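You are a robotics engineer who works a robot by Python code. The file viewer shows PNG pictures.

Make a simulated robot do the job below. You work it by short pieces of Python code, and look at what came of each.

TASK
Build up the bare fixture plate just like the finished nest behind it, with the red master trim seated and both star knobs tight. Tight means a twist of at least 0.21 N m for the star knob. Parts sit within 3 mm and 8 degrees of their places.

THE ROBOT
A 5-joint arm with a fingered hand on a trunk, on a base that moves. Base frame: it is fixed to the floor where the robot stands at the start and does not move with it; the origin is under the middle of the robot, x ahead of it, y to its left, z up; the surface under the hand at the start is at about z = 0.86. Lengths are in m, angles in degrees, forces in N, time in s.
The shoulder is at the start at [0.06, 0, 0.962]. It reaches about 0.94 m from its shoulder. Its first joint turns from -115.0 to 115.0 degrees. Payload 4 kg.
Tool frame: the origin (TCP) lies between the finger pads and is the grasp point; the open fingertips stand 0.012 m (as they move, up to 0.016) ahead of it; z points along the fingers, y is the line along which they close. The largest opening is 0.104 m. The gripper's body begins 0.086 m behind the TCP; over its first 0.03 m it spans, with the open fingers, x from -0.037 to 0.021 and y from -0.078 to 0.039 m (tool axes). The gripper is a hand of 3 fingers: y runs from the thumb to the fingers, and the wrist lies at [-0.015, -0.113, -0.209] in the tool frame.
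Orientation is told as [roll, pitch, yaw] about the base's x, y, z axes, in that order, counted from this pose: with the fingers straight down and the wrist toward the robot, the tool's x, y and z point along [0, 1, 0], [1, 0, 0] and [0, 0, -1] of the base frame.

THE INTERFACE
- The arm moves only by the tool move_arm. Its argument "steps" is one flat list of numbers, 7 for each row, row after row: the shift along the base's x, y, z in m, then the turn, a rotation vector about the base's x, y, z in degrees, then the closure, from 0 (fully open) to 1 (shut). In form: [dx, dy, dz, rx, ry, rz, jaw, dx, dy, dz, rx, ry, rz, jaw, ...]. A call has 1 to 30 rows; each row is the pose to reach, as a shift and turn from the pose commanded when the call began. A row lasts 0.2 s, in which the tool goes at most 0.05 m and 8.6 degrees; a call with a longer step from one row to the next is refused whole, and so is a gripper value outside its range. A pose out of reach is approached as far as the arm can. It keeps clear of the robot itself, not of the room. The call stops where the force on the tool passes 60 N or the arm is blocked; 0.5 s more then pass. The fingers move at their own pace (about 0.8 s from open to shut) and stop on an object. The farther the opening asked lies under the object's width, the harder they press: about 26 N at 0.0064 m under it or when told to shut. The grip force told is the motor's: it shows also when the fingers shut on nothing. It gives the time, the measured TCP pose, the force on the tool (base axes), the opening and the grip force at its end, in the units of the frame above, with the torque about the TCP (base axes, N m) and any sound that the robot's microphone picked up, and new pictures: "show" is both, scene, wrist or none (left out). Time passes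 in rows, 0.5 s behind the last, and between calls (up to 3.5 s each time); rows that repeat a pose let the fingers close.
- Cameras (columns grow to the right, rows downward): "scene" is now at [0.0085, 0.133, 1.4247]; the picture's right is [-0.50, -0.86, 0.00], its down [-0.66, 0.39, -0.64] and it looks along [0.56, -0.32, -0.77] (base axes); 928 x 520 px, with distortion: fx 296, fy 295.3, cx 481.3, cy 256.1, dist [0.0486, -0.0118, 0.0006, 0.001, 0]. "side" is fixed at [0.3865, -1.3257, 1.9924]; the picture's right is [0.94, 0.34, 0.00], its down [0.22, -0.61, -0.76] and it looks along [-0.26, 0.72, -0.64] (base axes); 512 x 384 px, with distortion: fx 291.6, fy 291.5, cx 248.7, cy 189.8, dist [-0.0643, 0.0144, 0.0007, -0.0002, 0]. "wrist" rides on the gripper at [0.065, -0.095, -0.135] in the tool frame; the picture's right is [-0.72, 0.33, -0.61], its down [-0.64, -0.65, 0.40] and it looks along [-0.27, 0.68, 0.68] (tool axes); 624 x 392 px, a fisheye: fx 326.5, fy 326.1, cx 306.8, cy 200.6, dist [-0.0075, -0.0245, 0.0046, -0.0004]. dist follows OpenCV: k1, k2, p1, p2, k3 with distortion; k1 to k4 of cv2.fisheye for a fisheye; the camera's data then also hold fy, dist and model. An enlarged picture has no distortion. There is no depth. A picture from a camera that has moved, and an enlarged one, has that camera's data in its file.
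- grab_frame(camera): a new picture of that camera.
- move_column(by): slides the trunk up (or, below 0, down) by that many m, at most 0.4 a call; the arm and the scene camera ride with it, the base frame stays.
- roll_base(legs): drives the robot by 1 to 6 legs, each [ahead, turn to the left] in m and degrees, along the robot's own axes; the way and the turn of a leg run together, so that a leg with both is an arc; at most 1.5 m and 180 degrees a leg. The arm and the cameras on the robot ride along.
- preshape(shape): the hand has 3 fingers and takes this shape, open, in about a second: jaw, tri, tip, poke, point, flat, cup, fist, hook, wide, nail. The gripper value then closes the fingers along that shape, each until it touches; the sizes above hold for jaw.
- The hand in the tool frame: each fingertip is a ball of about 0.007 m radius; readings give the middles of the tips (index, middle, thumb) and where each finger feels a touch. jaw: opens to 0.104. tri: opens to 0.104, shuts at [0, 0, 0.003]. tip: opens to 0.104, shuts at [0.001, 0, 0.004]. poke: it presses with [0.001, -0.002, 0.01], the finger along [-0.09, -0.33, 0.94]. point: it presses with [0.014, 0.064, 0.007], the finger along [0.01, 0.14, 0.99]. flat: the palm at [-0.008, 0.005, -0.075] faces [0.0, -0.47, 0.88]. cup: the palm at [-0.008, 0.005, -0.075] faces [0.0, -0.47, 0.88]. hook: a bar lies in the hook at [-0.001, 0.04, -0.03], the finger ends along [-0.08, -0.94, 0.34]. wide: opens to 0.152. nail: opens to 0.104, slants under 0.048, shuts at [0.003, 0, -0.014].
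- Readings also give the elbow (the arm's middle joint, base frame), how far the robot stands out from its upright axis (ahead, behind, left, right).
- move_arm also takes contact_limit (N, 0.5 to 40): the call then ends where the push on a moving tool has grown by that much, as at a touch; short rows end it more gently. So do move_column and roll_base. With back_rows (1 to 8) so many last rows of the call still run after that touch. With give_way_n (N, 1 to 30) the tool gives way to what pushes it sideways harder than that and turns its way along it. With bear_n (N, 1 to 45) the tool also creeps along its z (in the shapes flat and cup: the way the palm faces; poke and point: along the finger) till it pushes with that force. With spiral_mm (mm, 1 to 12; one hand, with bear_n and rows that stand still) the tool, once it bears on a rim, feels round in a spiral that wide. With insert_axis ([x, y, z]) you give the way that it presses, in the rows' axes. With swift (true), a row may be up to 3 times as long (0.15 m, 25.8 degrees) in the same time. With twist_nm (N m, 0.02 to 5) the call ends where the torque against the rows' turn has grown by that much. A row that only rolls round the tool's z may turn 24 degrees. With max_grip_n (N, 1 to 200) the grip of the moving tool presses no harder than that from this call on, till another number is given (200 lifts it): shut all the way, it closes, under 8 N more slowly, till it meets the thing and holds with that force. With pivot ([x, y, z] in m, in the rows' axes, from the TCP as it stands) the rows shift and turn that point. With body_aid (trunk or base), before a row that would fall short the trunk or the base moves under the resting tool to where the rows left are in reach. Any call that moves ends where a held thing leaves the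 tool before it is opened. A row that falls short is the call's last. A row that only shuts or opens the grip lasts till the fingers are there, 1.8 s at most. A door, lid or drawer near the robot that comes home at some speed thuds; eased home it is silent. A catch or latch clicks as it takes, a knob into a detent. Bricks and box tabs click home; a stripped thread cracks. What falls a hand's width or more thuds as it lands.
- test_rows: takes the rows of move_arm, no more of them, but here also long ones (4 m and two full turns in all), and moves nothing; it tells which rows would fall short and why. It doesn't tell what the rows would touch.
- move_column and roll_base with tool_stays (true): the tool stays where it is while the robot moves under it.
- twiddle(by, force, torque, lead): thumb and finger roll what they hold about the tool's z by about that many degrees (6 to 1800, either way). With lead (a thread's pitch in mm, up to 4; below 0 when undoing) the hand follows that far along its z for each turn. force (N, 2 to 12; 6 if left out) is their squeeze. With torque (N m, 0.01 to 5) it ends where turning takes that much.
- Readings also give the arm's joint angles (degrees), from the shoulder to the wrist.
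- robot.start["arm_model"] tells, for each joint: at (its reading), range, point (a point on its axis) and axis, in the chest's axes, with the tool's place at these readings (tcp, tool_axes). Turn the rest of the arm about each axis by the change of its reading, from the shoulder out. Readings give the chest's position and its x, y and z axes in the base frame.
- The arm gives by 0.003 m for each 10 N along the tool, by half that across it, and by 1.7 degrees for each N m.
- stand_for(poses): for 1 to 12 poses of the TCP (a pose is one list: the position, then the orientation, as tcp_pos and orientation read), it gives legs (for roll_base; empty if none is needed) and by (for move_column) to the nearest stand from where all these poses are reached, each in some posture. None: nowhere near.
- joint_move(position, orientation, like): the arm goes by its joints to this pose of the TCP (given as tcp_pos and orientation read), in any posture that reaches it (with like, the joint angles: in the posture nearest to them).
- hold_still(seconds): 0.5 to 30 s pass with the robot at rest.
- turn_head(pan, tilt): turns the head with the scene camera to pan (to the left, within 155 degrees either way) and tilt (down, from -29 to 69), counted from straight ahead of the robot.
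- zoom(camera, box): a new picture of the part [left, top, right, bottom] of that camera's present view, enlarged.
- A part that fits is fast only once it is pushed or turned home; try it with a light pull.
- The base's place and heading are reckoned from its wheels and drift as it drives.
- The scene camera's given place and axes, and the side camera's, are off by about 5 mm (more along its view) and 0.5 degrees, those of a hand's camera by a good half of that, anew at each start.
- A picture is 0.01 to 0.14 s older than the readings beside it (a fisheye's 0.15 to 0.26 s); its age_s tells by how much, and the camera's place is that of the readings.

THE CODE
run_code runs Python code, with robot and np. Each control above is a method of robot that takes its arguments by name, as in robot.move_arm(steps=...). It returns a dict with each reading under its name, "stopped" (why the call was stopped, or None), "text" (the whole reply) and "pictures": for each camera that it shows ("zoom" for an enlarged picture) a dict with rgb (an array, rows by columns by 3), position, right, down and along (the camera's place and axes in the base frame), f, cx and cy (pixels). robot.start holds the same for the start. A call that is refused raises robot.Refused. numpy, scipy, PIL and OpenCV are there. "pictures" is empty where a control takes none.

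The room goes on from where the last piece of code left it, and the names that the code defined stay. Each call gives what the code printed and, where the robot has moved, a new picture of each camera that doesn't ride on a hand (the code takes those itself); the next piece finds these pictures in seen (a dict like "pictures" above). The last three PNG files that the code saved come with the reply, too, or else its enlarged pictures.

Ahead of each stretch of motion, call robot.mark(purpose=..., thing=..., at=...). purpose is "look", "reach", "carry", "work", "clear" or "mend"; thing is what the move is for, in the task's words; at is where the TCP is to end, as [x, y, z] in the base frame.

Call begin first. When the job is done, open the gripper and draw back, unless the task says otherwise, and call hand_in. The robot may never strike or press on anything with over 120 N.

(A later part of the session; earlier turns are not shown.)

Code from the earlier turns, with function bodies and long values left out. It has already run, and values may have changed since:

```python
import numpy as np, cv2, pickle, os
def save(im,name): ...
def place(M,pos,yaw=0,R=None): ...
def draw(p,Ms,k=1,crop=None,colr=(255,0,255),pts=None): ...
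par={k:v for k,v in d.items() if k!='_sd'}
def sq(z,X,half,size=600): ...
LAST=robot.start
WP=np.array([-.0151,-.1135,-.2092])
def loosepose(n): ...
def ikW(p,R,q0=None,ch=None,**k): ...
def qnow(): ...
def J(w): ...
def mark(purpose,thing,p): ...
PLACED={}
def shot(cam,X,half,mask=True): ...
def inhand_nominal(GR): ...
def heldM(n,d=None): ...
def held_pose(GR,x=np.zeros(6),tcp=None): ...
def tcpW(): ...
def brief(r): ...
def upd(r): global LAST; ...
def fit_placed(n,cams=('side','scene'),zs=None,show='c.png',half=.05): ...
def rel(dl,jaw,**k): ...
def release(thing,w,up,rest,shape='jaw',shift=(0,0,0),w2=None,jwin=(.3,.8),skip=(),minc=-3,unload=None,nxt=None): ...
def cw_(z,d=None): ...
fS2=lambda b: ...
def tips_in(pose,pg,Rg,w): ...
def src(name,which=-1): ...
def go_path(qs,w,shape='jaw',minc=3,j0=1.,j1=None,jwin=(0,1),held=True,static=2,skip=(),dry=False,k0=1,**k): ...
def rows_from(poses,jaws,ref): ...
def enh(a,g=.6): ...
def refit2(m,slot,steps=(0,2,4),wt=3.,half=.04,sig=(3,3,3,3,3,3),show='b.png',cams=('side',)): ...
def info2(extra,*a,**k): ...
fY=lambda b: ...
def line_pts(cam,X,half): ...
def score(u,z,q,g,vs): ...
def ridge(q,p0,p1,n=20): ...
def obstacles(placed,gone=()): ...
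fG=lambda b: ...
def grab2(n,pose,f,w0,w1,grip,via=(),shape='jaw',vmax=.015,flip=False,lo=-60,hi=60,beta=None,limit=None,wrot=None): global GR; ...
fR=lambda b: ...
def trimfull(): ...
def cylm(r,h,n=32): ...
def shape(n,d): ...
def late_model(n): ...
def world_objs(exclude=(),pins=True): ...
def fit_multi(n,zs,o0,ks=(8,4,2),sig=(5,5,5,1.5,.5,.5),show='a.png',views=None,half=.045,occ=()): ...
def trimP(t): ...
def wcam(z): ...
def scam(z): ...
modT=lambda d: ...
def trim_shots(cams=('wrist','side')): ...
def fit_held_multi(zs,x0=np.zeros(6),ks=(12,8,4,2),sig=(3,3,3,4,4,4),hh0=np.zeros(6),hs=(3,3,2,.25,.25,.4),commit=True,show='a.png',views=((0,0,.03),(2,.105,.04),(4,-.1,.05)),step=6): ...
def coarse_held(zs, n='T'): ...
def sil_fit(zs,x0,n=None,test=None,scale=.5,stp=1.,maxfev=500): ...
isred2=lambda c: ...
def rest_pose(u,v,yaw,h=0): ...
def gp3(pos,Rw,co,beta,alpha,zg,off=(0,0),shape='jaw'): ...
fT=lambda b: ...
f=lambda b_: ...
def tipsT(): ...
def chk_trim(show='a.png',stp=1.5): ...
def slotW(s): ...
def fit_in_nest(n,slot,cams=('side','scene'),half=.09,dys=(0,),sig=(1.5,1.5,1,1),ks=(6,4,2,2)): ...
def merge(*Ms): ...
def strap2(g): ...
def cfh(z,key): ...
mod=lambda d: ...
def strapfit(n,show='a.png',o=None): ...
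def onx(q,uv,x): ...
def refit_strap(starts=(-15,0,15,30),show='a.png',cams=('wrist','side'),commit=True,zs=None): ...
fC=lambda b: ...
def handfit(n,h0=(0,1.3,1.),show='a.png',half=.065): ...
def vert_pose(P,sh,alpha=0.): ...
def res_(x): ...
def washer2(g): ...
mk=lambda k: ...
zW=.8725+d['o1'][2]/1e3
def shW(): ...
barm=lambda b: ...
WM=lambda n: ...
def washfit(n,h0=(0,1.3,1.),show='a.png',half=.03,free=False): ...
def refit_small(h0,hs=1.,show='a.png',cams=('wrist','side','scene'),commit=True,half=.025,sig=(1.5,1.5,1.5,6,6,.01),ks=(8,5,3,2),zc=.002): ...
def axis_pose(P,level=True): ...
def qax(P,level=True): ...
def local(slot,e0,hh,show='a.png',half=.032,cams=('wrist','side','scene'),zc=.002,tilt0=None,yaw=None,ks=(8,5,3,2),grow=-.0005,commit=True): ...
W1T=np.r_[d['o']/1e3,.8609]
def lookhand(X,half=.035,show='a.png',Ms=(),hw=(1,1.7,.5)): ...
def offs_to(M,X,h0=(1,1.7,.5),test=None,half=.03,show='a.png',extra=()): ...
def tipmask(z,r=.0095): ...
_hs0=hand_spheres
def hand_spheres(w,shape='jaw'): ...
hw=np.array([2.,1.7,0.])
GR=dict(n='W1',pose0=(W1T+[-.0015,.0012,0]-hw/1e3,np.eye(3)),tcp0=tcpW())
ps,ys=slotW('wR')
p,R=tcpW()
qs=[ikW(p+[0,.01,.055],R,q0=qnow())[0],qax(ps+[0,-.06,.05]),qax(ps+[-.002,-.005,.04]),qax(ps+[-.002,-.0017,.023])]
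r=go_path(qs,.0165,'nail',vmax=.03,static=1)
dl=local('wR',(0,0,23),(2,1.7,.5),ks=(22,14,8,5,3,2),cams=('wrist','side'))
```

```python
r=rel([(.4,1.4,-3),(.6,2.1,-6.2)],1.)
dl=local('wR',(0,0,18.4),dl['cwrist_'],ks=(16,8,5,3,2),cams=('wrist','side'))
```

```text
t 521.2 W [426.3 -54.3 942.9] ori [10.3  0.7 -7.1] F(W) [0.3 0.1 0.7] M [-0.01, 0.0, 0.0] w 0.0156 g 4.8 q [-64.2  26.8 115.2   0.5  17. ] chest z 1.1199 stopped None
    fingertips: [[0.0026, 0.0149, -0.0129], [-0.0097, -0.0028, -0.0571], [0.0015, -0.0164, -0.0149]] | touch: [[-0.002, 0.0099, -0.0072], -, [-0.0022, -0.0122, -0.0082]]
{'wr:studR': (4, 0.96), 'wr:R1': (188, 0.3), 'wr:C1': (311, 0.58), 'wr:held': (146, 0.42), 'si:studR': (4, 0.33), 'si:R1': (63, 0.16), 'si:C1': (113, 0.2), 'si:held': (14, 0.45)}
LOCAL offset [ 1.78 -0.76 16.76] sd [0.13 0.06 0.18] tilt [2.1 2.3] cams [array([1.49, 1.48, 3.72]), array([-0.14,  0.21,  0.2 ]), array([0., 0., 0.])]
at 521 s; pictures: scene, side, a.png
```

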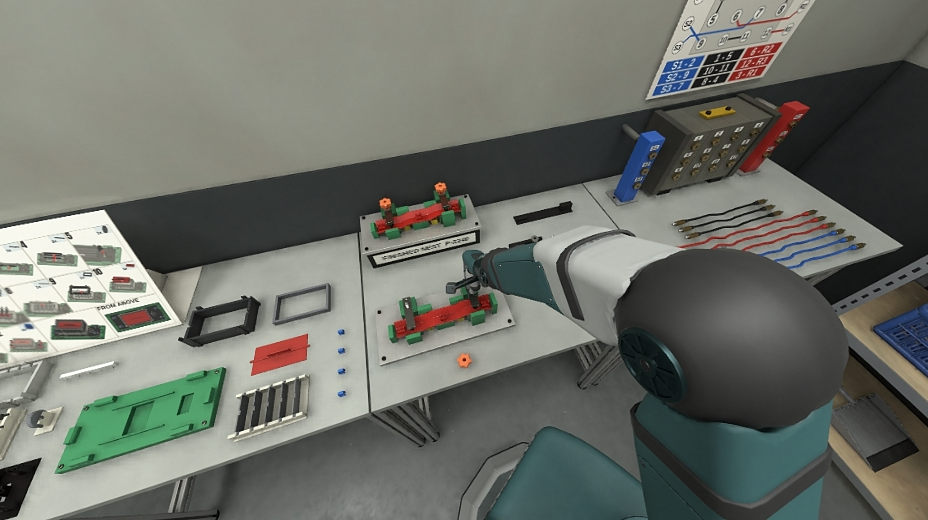

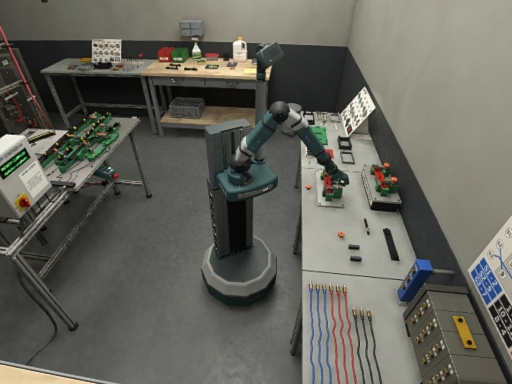

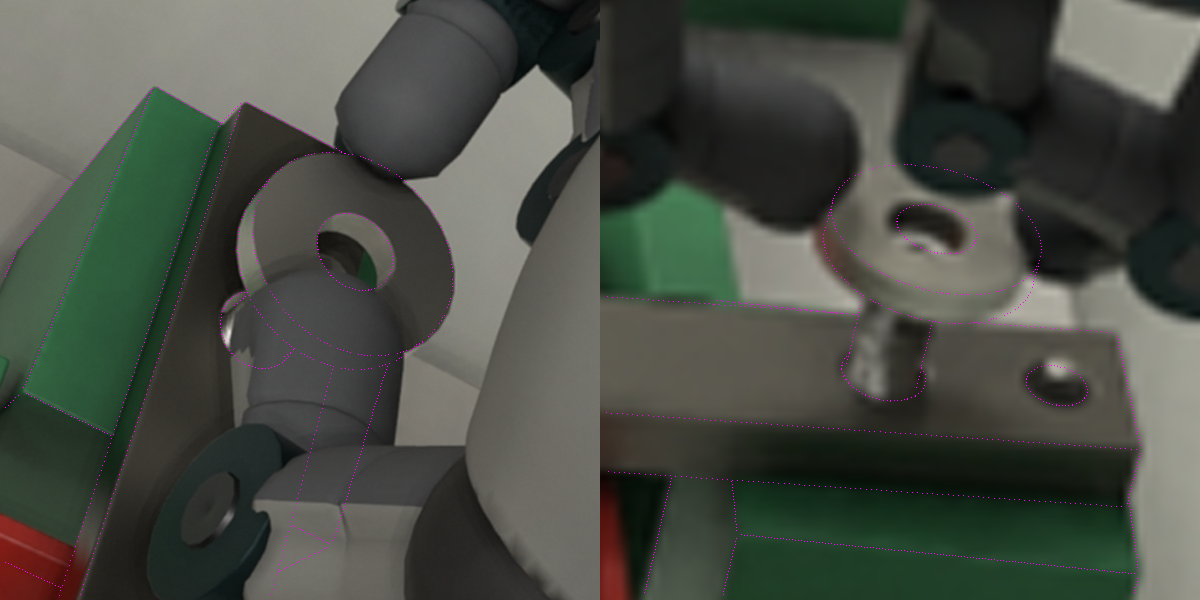

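```python
def local2(slot,dl,ts=(-1,0,1,2),show='a.png',half=.02,zc=.002,tilt=None):
    """slide the held part along the wrist ray and score against the side picture"""
    n=GR['n']; M=heldM(n); ps,ys=slotW(slot); Rw=held_pose(GR)[1]; X=ps+dl['e']/1e3+[0,0,zc]
    zw=shot('wrist',X,half*1.3); zo=shot('side',X,.04); qw={**cw_(zw)}; qw['position']=qw['position']+dl['cwrist_']/1e3; qo={**cw_(zo)}; qo['position']=qo['position']+dl['cside_']/1e3
    rr=qw['position']-X; rr/=np.linalg.norm(rr); ims=[]; WO=world_objs(); st=WO['stud'+slot[1]][0](par)
    for t in ts:
        e=dl['e']+rr*t; print(t,e.round(2)); ims.append(draw(sq(qo,X,half,450),[place(M,ps+e/1e3,R=Rw)]))
    top=np.hstack(ims); b=draw(sq(qw,X,half*.8,900),[place(M,ps+dl['e']/1e3,R=Rw),st]); b2=sq(qo,X,half,900)['rgb']
    save(np.vstack([top,np.hstack([b,b2])]),show)
local2('wR',dl,ts=(0,1,2,3))
```

```text
0 [ 1.78 -0.76 16.76]
1 [ 1.27 -0.46 17.56]
2 [ 0.76 -0.16 18.37]
3 [ 0.24  0.14 19.17]
at 521 s; pictures: a.png
```

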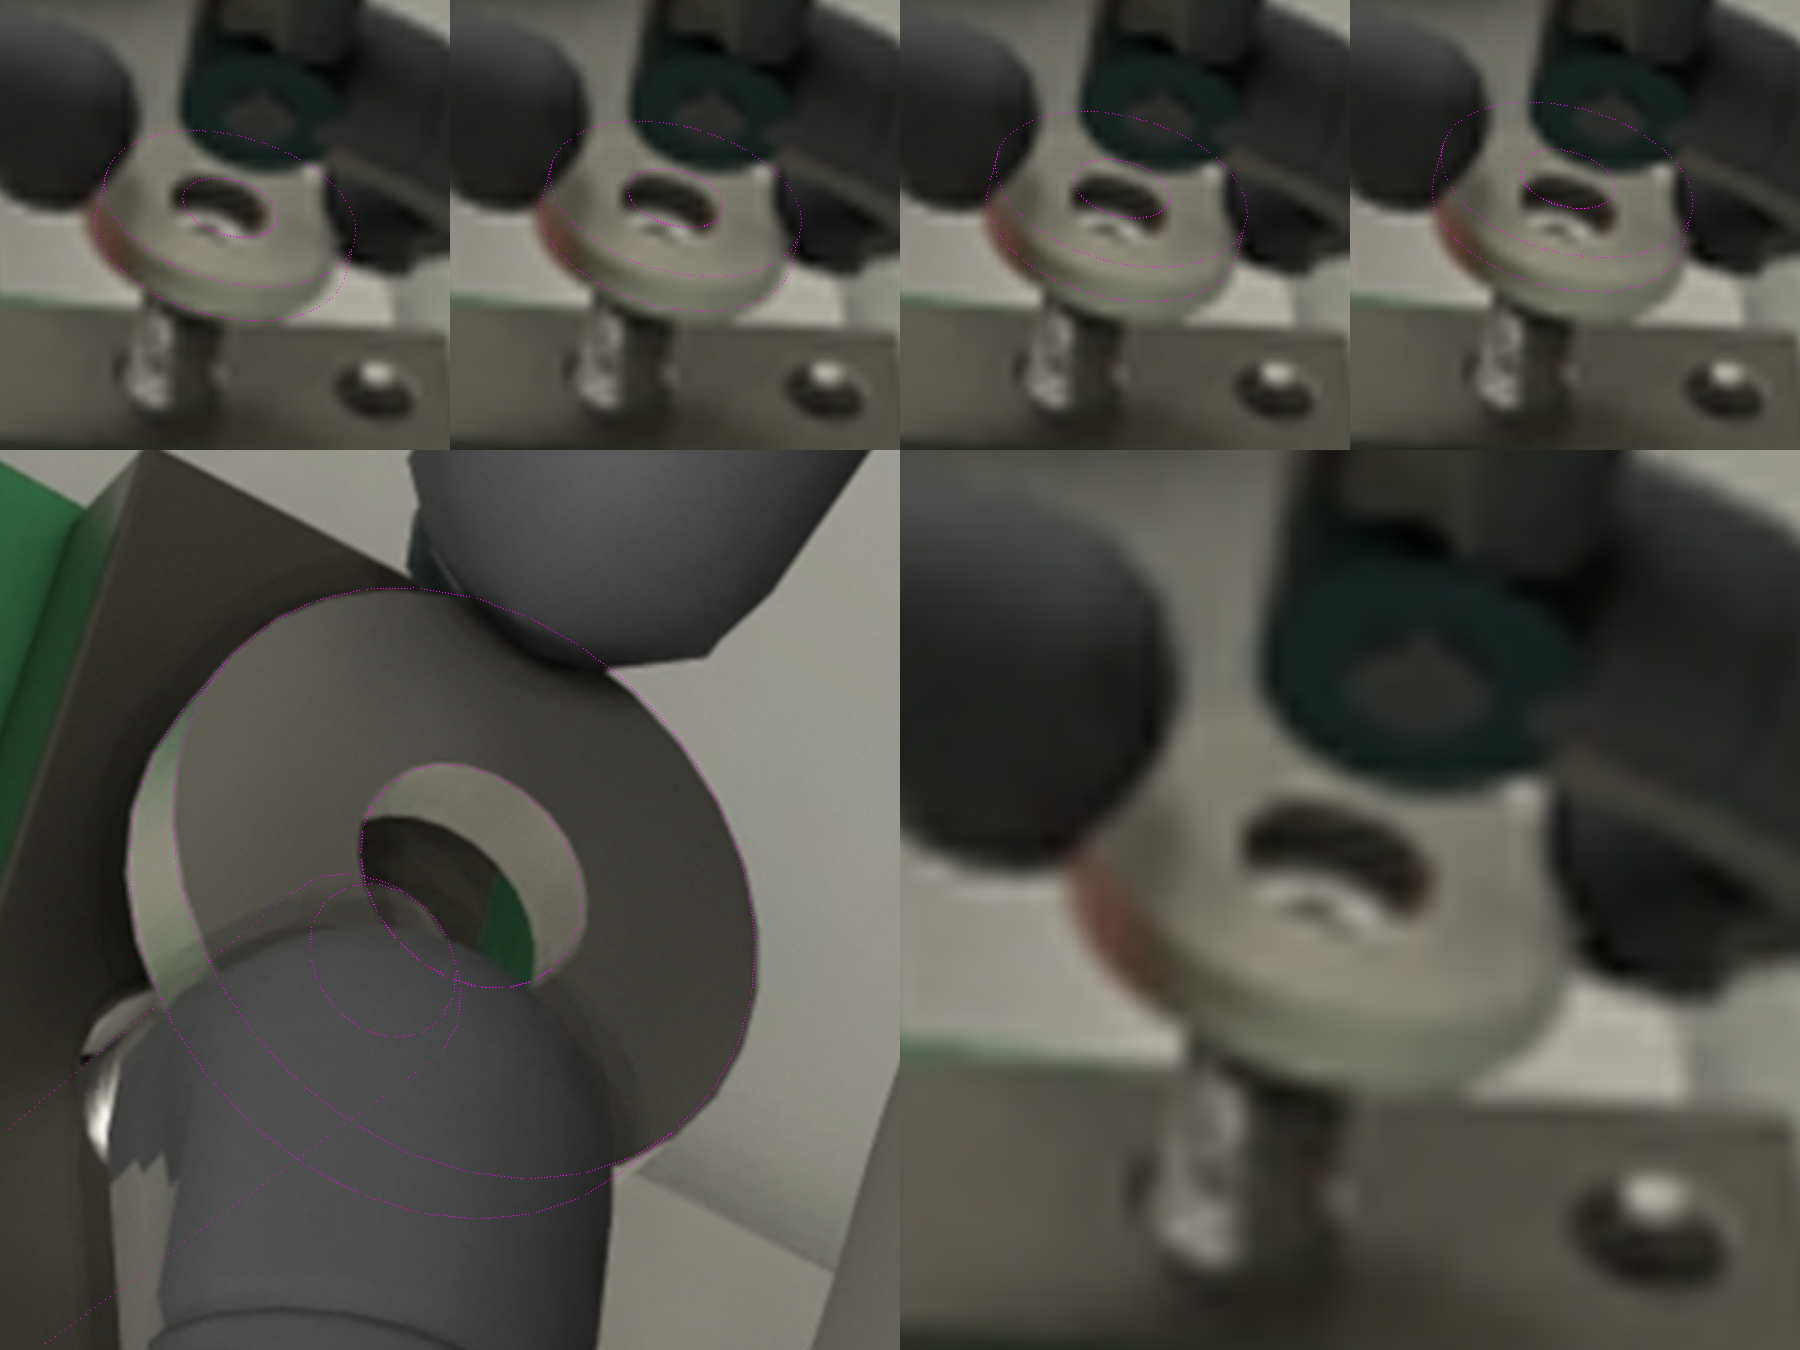

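```python
ps,ys=slotW('wR'); X=ps+[0,0,.010]
zw=shot('wrist',X,.03); zo=shot('side',X,.04); qw={**cw_(zw)}; qw['position']=qw['position']+dl['cwrist_']/1e3; qo={**cw_(zo)}; qo['position']=qo['position']+dl['cside_']/1e3
WO=world_objs(); Ms=[WO[k][0](par) for k in('studR','C1','R1')]
def gam(q,g=.6): return {**q,'rgb':(255*(q['rgb']/255.)**g).astype(np.uint8)}
A=sq(qw,X,.026,900); B_=sq(qo,X,.026,900)
save(np.hstack([draw(gam(A),Ms),draw(gam(B_),Ms)]),'a.png')
print(Ms[0][0].max(0),ps,par['aC1'],zw.get('age_s'),zo.get('age_s'))
print(qw['position']-X,qo['position']-X)
```

```text
[ 0.4299 -0.05    0.9511] [ 0.426 -0.054  0.935] [ 0.2178  0.1581  1.3732 -0.1459] 0.199 0.044
[-0.0873  0.0515  0.148 ] [-0.352  -1.3292  1.0488]
at 521 s; pictures: a.png
```

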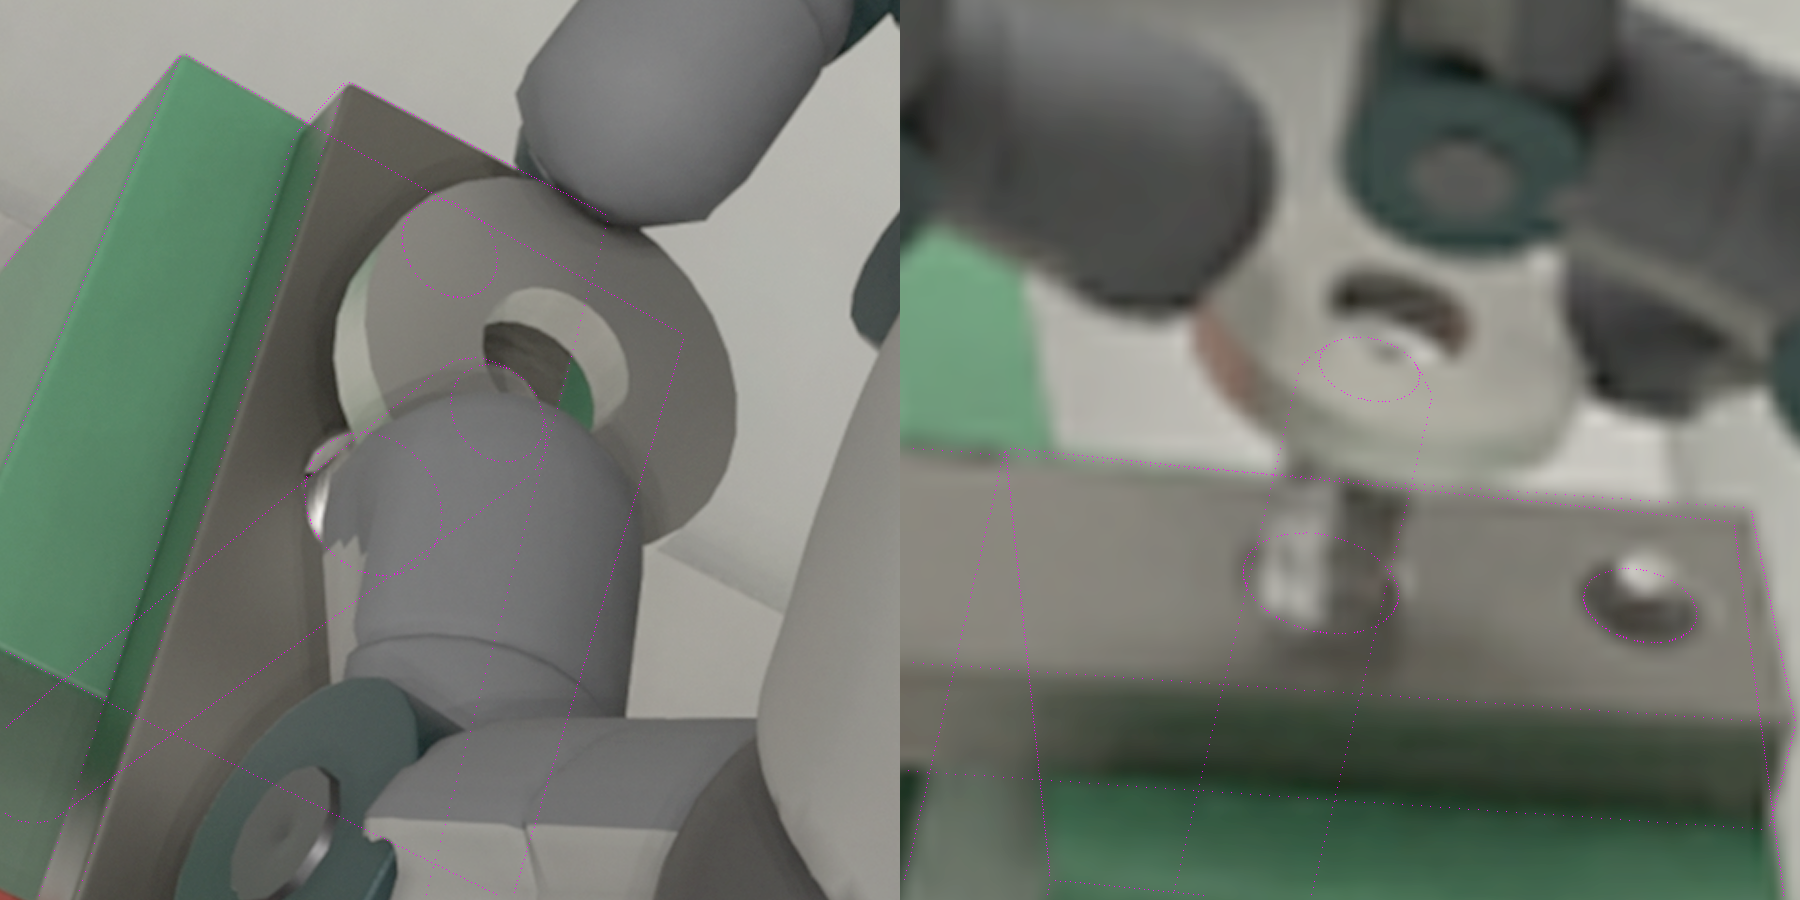

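```python
r=upd(robot.hold_still(seconds=.6)); brief(r)
dl=local('wR',(.7,0,17),(2,1.5,1.5),ks=(16,8,5,3,2),cams=('wrist','side'))
local2('wR',dl,ts=(-1,0,1,2),show='b.png')
```

```text
t 521.8 W [426.2 -54.3 943.4] ori [10.3  0.7 -7.1] F(W) [ 0.1 -0.3 -1.1] M [0.01, -0.01, -0.01] w 0.0156 g 5.2 q [-64.2  26.8 115.2   0.4  17.1] chest z 1.1199 stopped None
    mean force: [-0.12, 0.06, -0.07] | fingertips: [[0.0026, 0.0149, -0.0129], [-0.0097, -0.0028, -0.0571], [0.0015, -0.0164, -0.0149]] | touch: [[-0.0021, 0.0099, -0.0078], -, [-0.0021, -0.012, -0.0076]]
{'wr:studR': (3, 0.53), 'wr:R1': (193, 0.19), 'wr:C1': (303, 0.59), 'wr:held': (146, 0.46), 'si:studR': (4, 0.22), 'si:R1': (67, 0.19), 'si:C1': (115, 0.18), 'si:held': (14, 0.27)}
LOCAL offset [ 0.78 -0.01 16.45] sd [0.13 0.06 0.18] tilt [3.9 2.4] cams [array([1.81, 1.72, 1.24]), array([-0.19,  0.22,  0.19]), array([0., 0., 0.])]
-1 [ 1.29 -0.31 15.65]
0 [ 0.78 -0.01 16.45]
1 [ 0.26  0.29 17.26]
2 [-0.25  0.6  18.06]
at 522 s; pictures: scene, side, a.png, b.png
```

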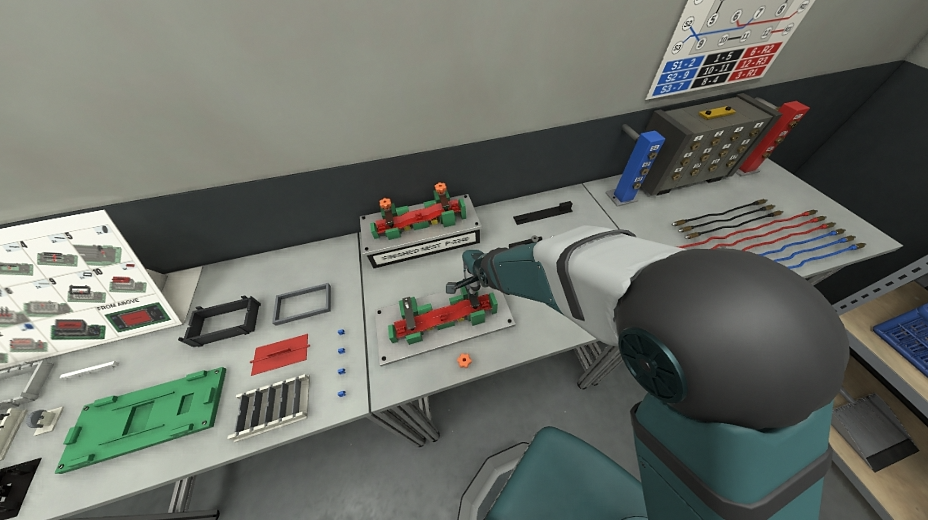

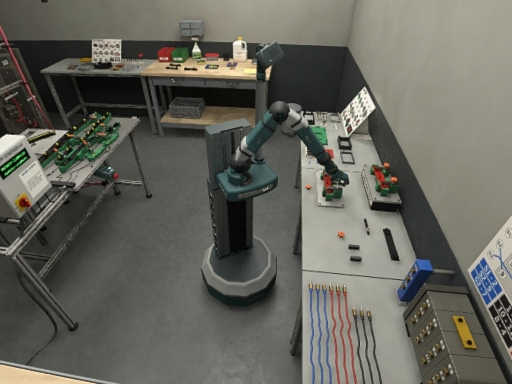

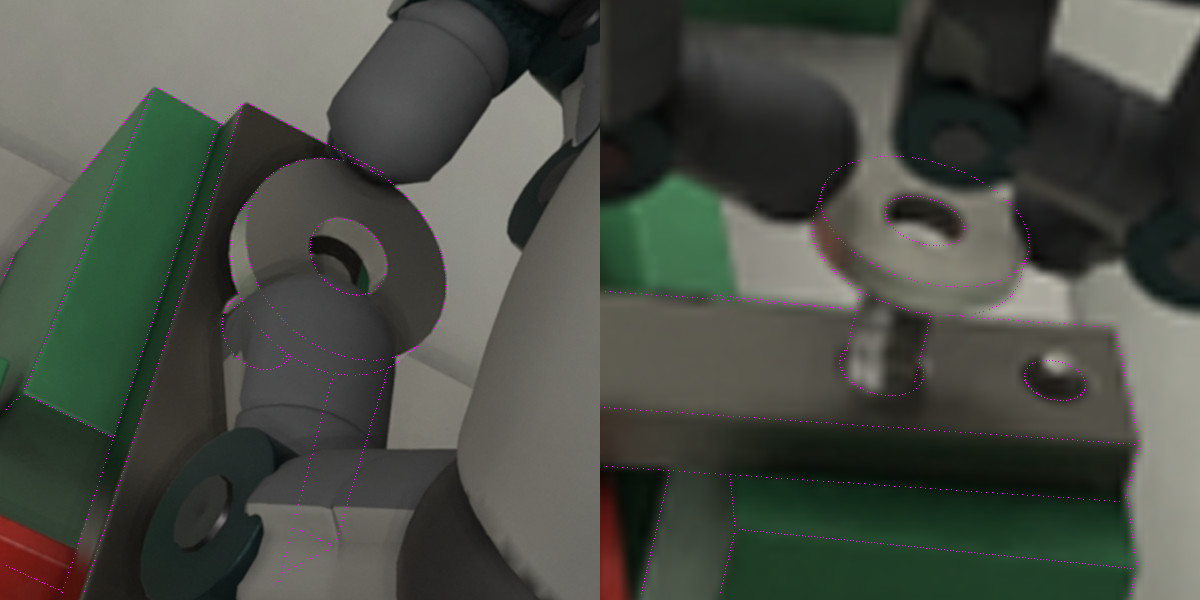

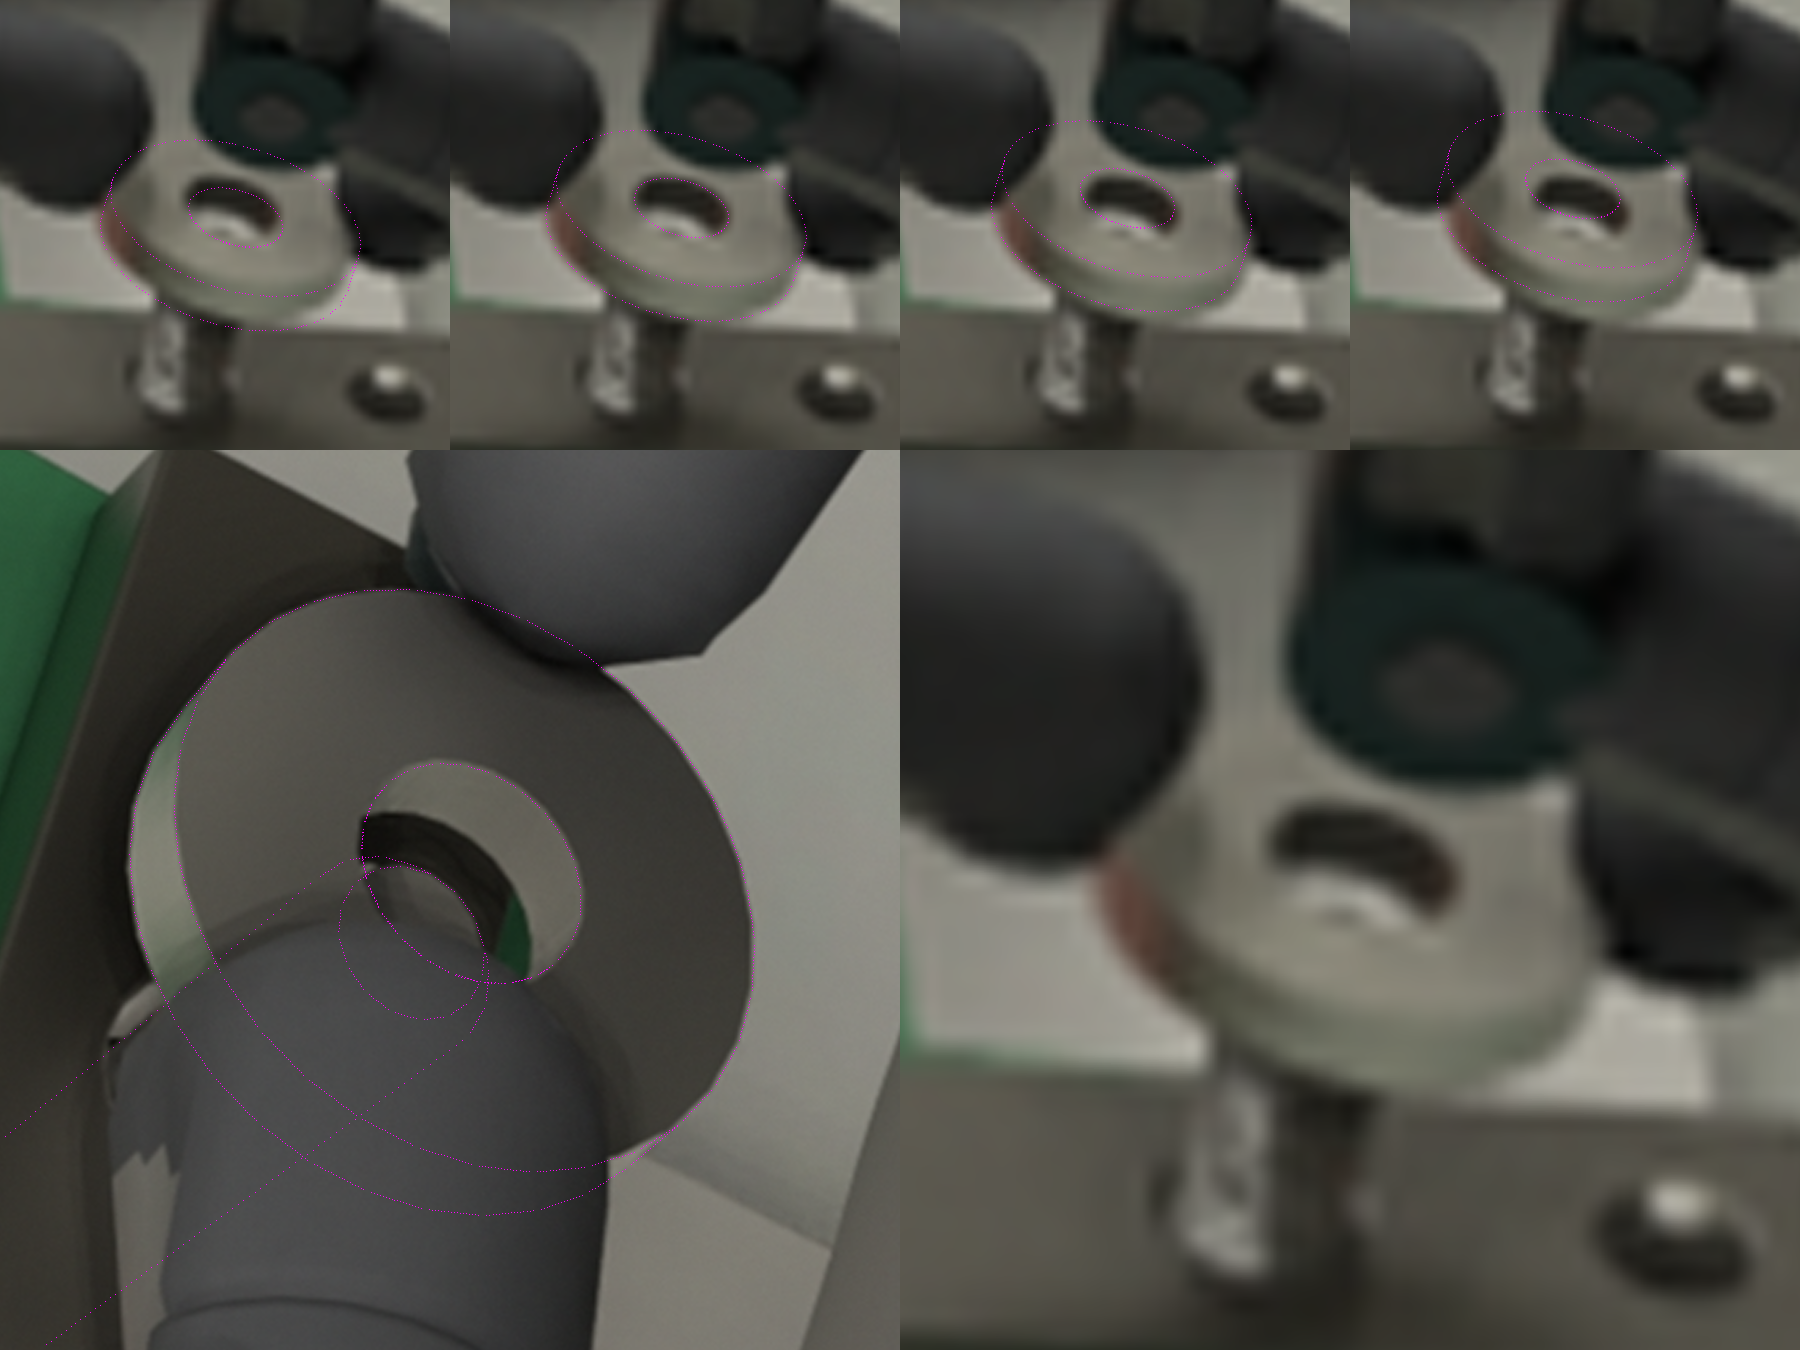

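```python
r=rel([(-.3,0,-.8),(-.5,0,-1.8),(-.5,0,-2.8),(-.5,0,-2.8),(-.5,0,-2.8)],1.)
dl=local('wR',(0,0,13.7),dl['cwrist_'],ks=(16,8,5,3,2),cams=('wrist','side'))
```

```text
t 523.0 W [424.7 -52.6 942. ] ori [10.3  0.7 -7.2] F(W) [-0.3 -0.3 -0.4] M [0.02, -0.02, -0.02] w 0.0156 g 4.2 q [-64.3  27.  115.4   0.   17.1] chest z 1.1199 stopped None
    mean force: [0.26, 0.09, 0.03] | fingertips: [[0.0026, 0.0149, -0.0129], [-0.0097, -0.0028, -0.0571], [0.0015, -0.0164, -0.0149]] | touch: [[-0.0017, 0.0105, -0.0065], -, [-0.0019, -0.0111, -0.0084]]
{'wr:R1': (199, 0.2), 'wr:C1': (286, 0.68), 'wr:held': (149, 0.47), 'si:studR': (4, 0.5), 'si:R1': (67, 0.16), 'si:C1': (114, 0.32), 'si:held': (22, 0.36)}
LOCAL offset [-0.06  0.59 13.61] sd [0.11 0.06 0.16] tilt [4.4 4.3] cams [array([2.09, 0.92, 0.34]), array([-0.2 ,  0.17,  0.15]), array([0., 0., 0.])]
at 523 s; pictures: scene, side, a.png
```

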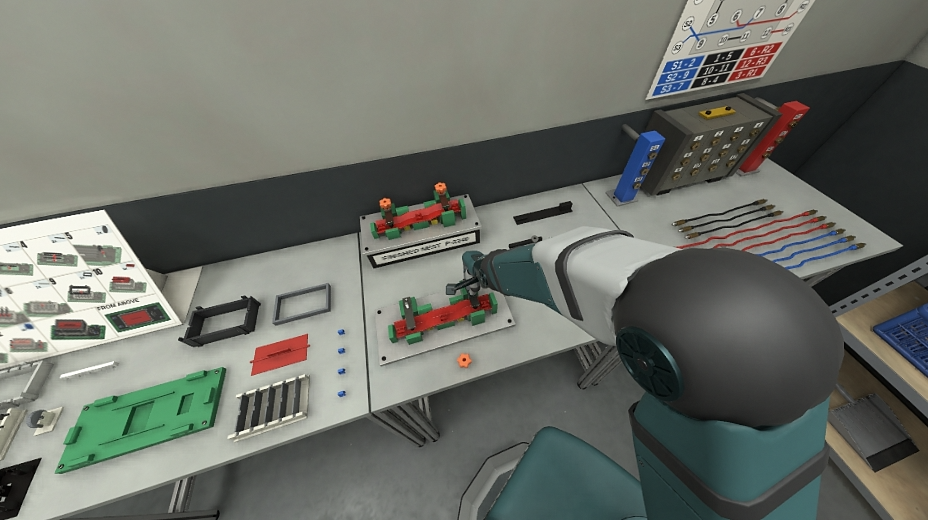

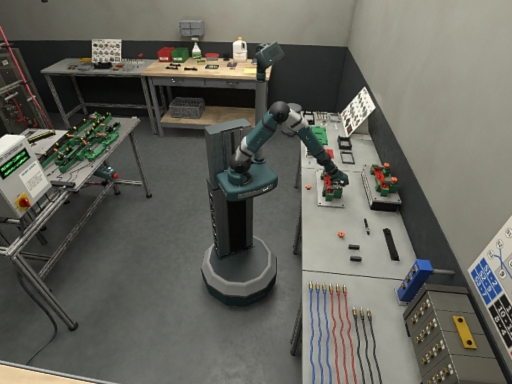

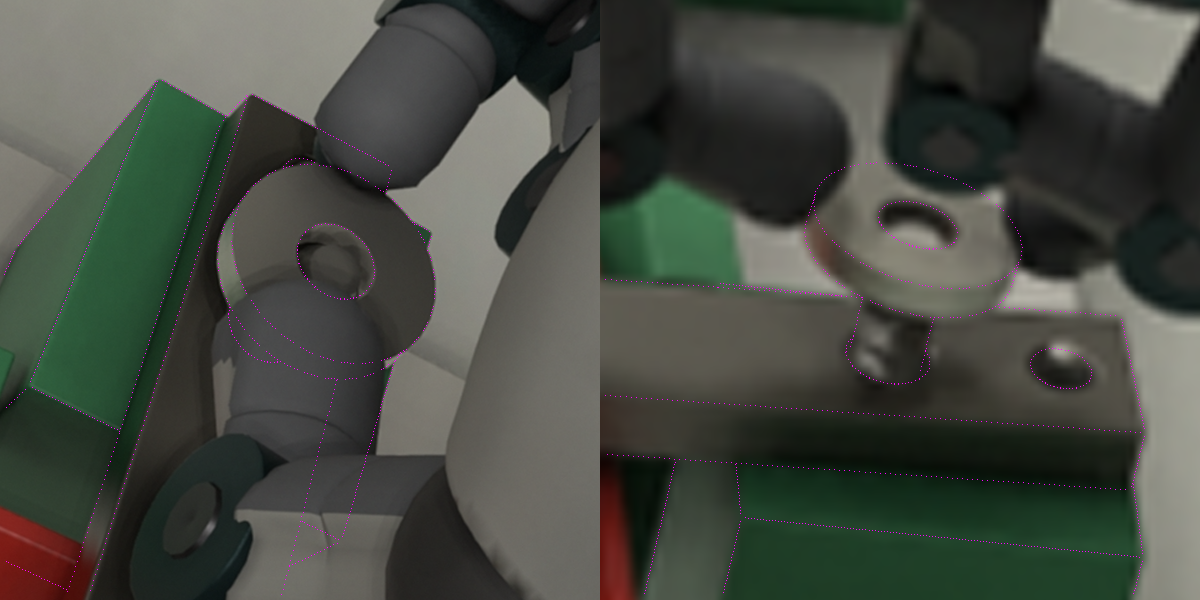

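```python
r=rel([(0,-.2,-2),(0,-.3,-4.5),(0,-.3,-7.5),(0,-.3,-10),(0,-.3,-10),(0,-.3,-10)],1.,contact_limit=2)
dl=local('wR',(0,0,3.6),dl['cwrist_'],ks=(16,8,5,3,2),cams=('wrist','side'))
```

```text
t 524.5 W [424.9 -52.2 935. ] ori [10.4  0.7 -7.2] F(W) [-0.7 -1.  -1.5] M [0.02, -0.02, 0.01] w 0.0156 g 4.6 q [-64.3  28.  115.4  -1.   17.2] chest z 1.1199 stopped stopped in row 5: the force on the tool changed by as much as was asked; the commanded pose now lies on the row's line, as far along as the tool got
    fingertips: [[0.0026, 0.0149, -0.0129], [-0.0097, -0.0028, -0.0571], [0.0015, -0.0164, -0.0149]] | touch: [[-0.0012, 0.0101, -0.007], -, [-0.002, -0.0104, -0.0087]] | stopped in row 5: the force on the tool changed by as much as was asked; the commanded pose now lies on the row's line, as far along as the tool got
{'wr:studR': (55, 0.2), 'wr:R1': (230, 0.13), 'wr:C1': (287, 0.81), 'wr:held': (117, 0.29), 'si:R1': (67, 0.17), 'si:C1': (108, 0.41), 'si:held': (26, 0.38)}
LOCAL offset [0.64 0.29 5.22] sd [0.11 0.06 0.16] tilt [4.8 2.4] cams [array([ 2.13,  0.95, -0.41]), array([-0.21,  0.15,  0.12]), array([0., 0., 0.])]
at 524 s; pictures: scene, side, a.png
```

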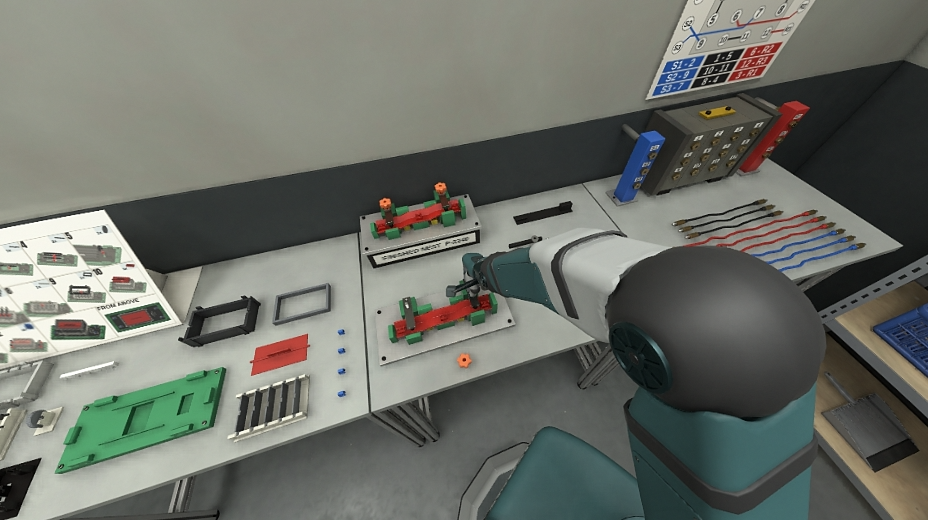

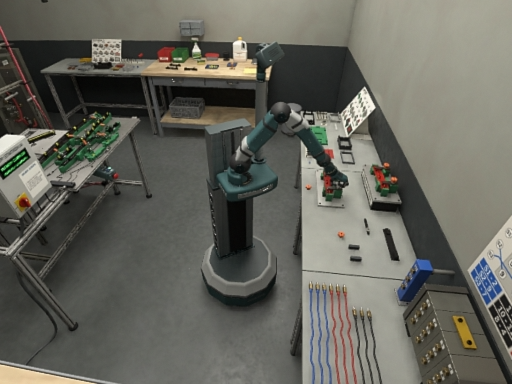

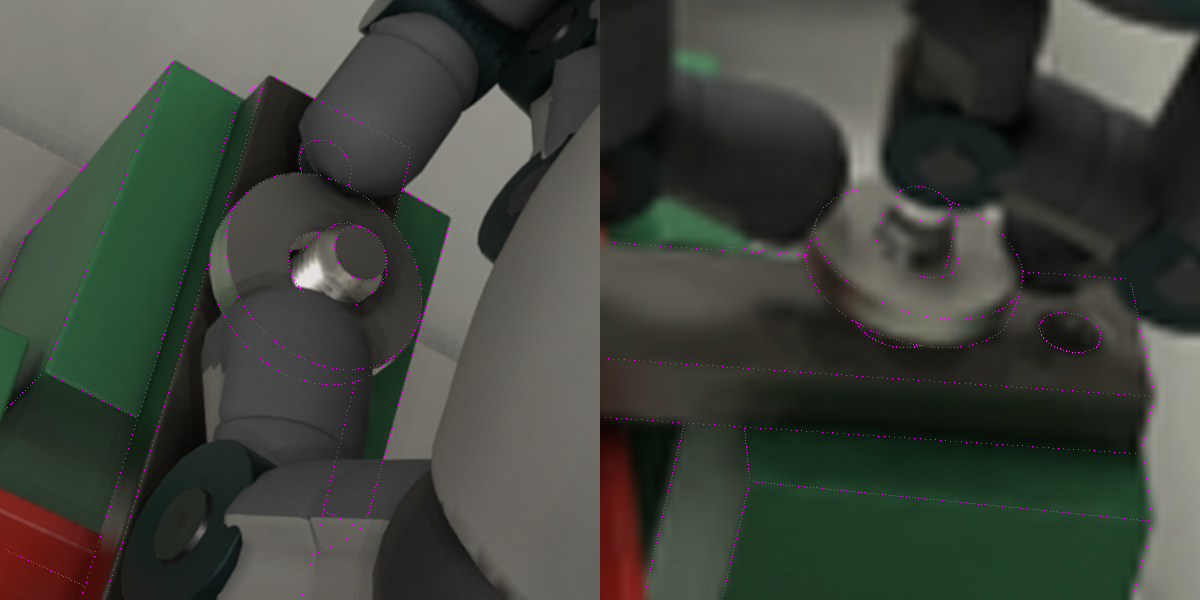

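```python
PLACED['W1']='wR'
pg,Rg,y=vert_pose([*loosepose('W2')[0][:2],zW+.0052],shW())
qm=ikW(*vert_pose([.46,-.14,.99],shW())[:2],q0=qnow())[0]; qa=ikW(pg+[-.012,.005,.07],Rg,q0=qnow())[0]
r=release('washer',.032,(0,0,.04),[qm,qa],shape='nail',w2=.045,jwin=(.3,1),skip=('W1',),minc=8)
mark('reach','washer',pg)
r=upd(robot.preshape(shape='tip'))
fit_placed('W1',half=.04)
```

```text
rows 10 min clearance (np.float64(30.1), 'studR', 0)  q end [-43.2  46.2  78.5  18.4   0.1]
t 528.0 W [ 554.7 -302.5  947.5] ori [ -0.1  -0.  -14.7] F(W) [-0.3  0.5 -0.4] M [-0.02, 0.01, 0.04] w 0.0448 g 0.0 q [-43.1  46.   78.8  18.2   0. ] chest z 1.1199 stopped None
    fingertips: [[0.0009, 0.0306, -0.0142], [-0.0088, -0.0043, -0.0473], [0.0003, -0.0302, -0.0153]]
W1 in wR du,dv,dyaw,dz [0.39 0.13 3.94 0.02] sd [0.09 0.05 4.06 0.14] {'side': (52, 0.19), 'scene': (73, 0.21)}
at 529 s; pictures: scene, side, c.png
```

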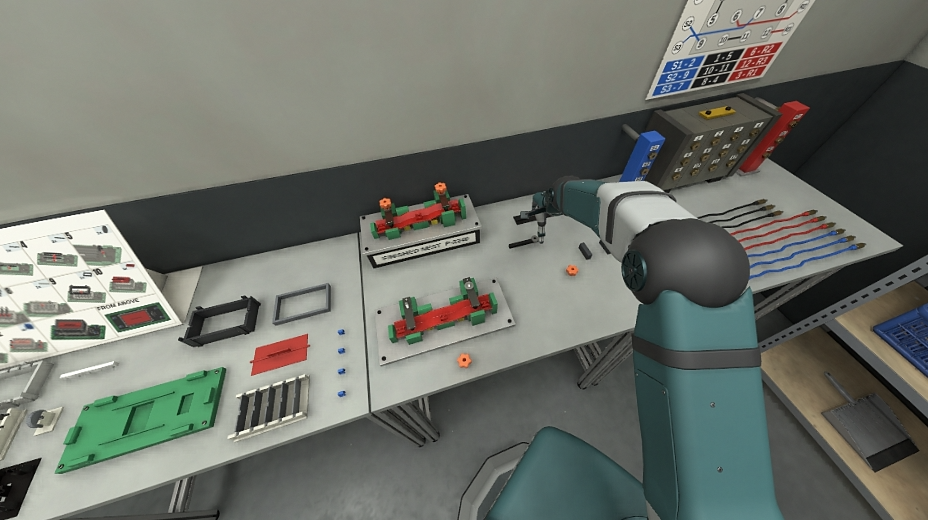

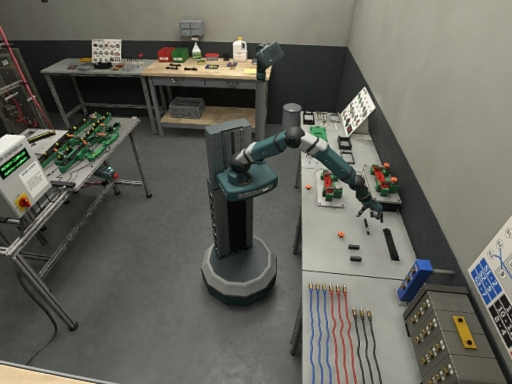

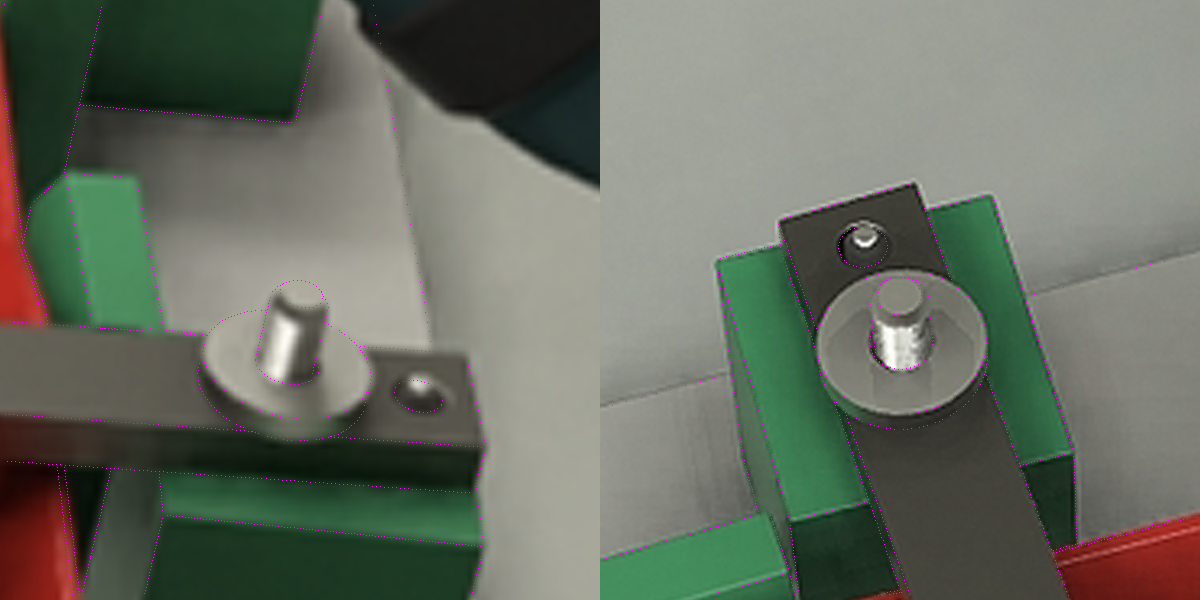

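```python
qh=ikW(pg+[-.0015,-.002,.010],Rg,q0=qnow())[0]; qa=ikW(pg+[-.0015,-.002,.035],Rg,q0=qnow())[0]
r=go_path([qa,qh],.036,'tip',j0=0.,j1=J(.036),jwin=(0,.7),held=False,static=3,vmax=.02)
posW,dW=washfit('W2',h0=(1.5,2,.5))
```

```text
rows 5 min clearance (np.float64(6.6), 'W2', 4)  q end [-42.8  53.8  75.   14.2  -0.1]
t 530.8 W [ 565.8 -308.7  887.1] ori [ -0.   -0.1 -14.7] F(W) [-0.3  0.1 -0.2] M [0.0, -0.05, 0.04] w 0.0364 g 0.1 q [-42.9  53.8  75.1  14.   -0.2] chest z 1.1199 stopped None
    mean force: [0.04, -0.18, 0.06] | fingertips: [[-0.0006, 0.0253, 0.0044], [-0.0088, -0.0039, -0.0467], [-0.0006, -0.0271, 0.0023]]
-3 [ 2.64  2.87 -0.18] [-0.15 -0.02] [(132, 0.75), (166, 0.51), (245, 0.31), (86, 0.25)]
0 [ 2.64  2.87 -0.18] [-0.15 -0.02] [(132, 0.75), (166, 0.51), (245, 0.31), (86, 0.25)]
3 [ 2.64  2.87 -0.18] [-0.15 -0.02] [(132, 0.75), (166, 0.51), (245, 0.31), (86, 0.25)]
tips (hand yaw frame) [[ 27.1   0.    9.9]
 [-25.3   0.   11.9]] tcp (W) [ 1.9  0.1 14.2]
at 531 s; pictures: scene, side, a.png
```

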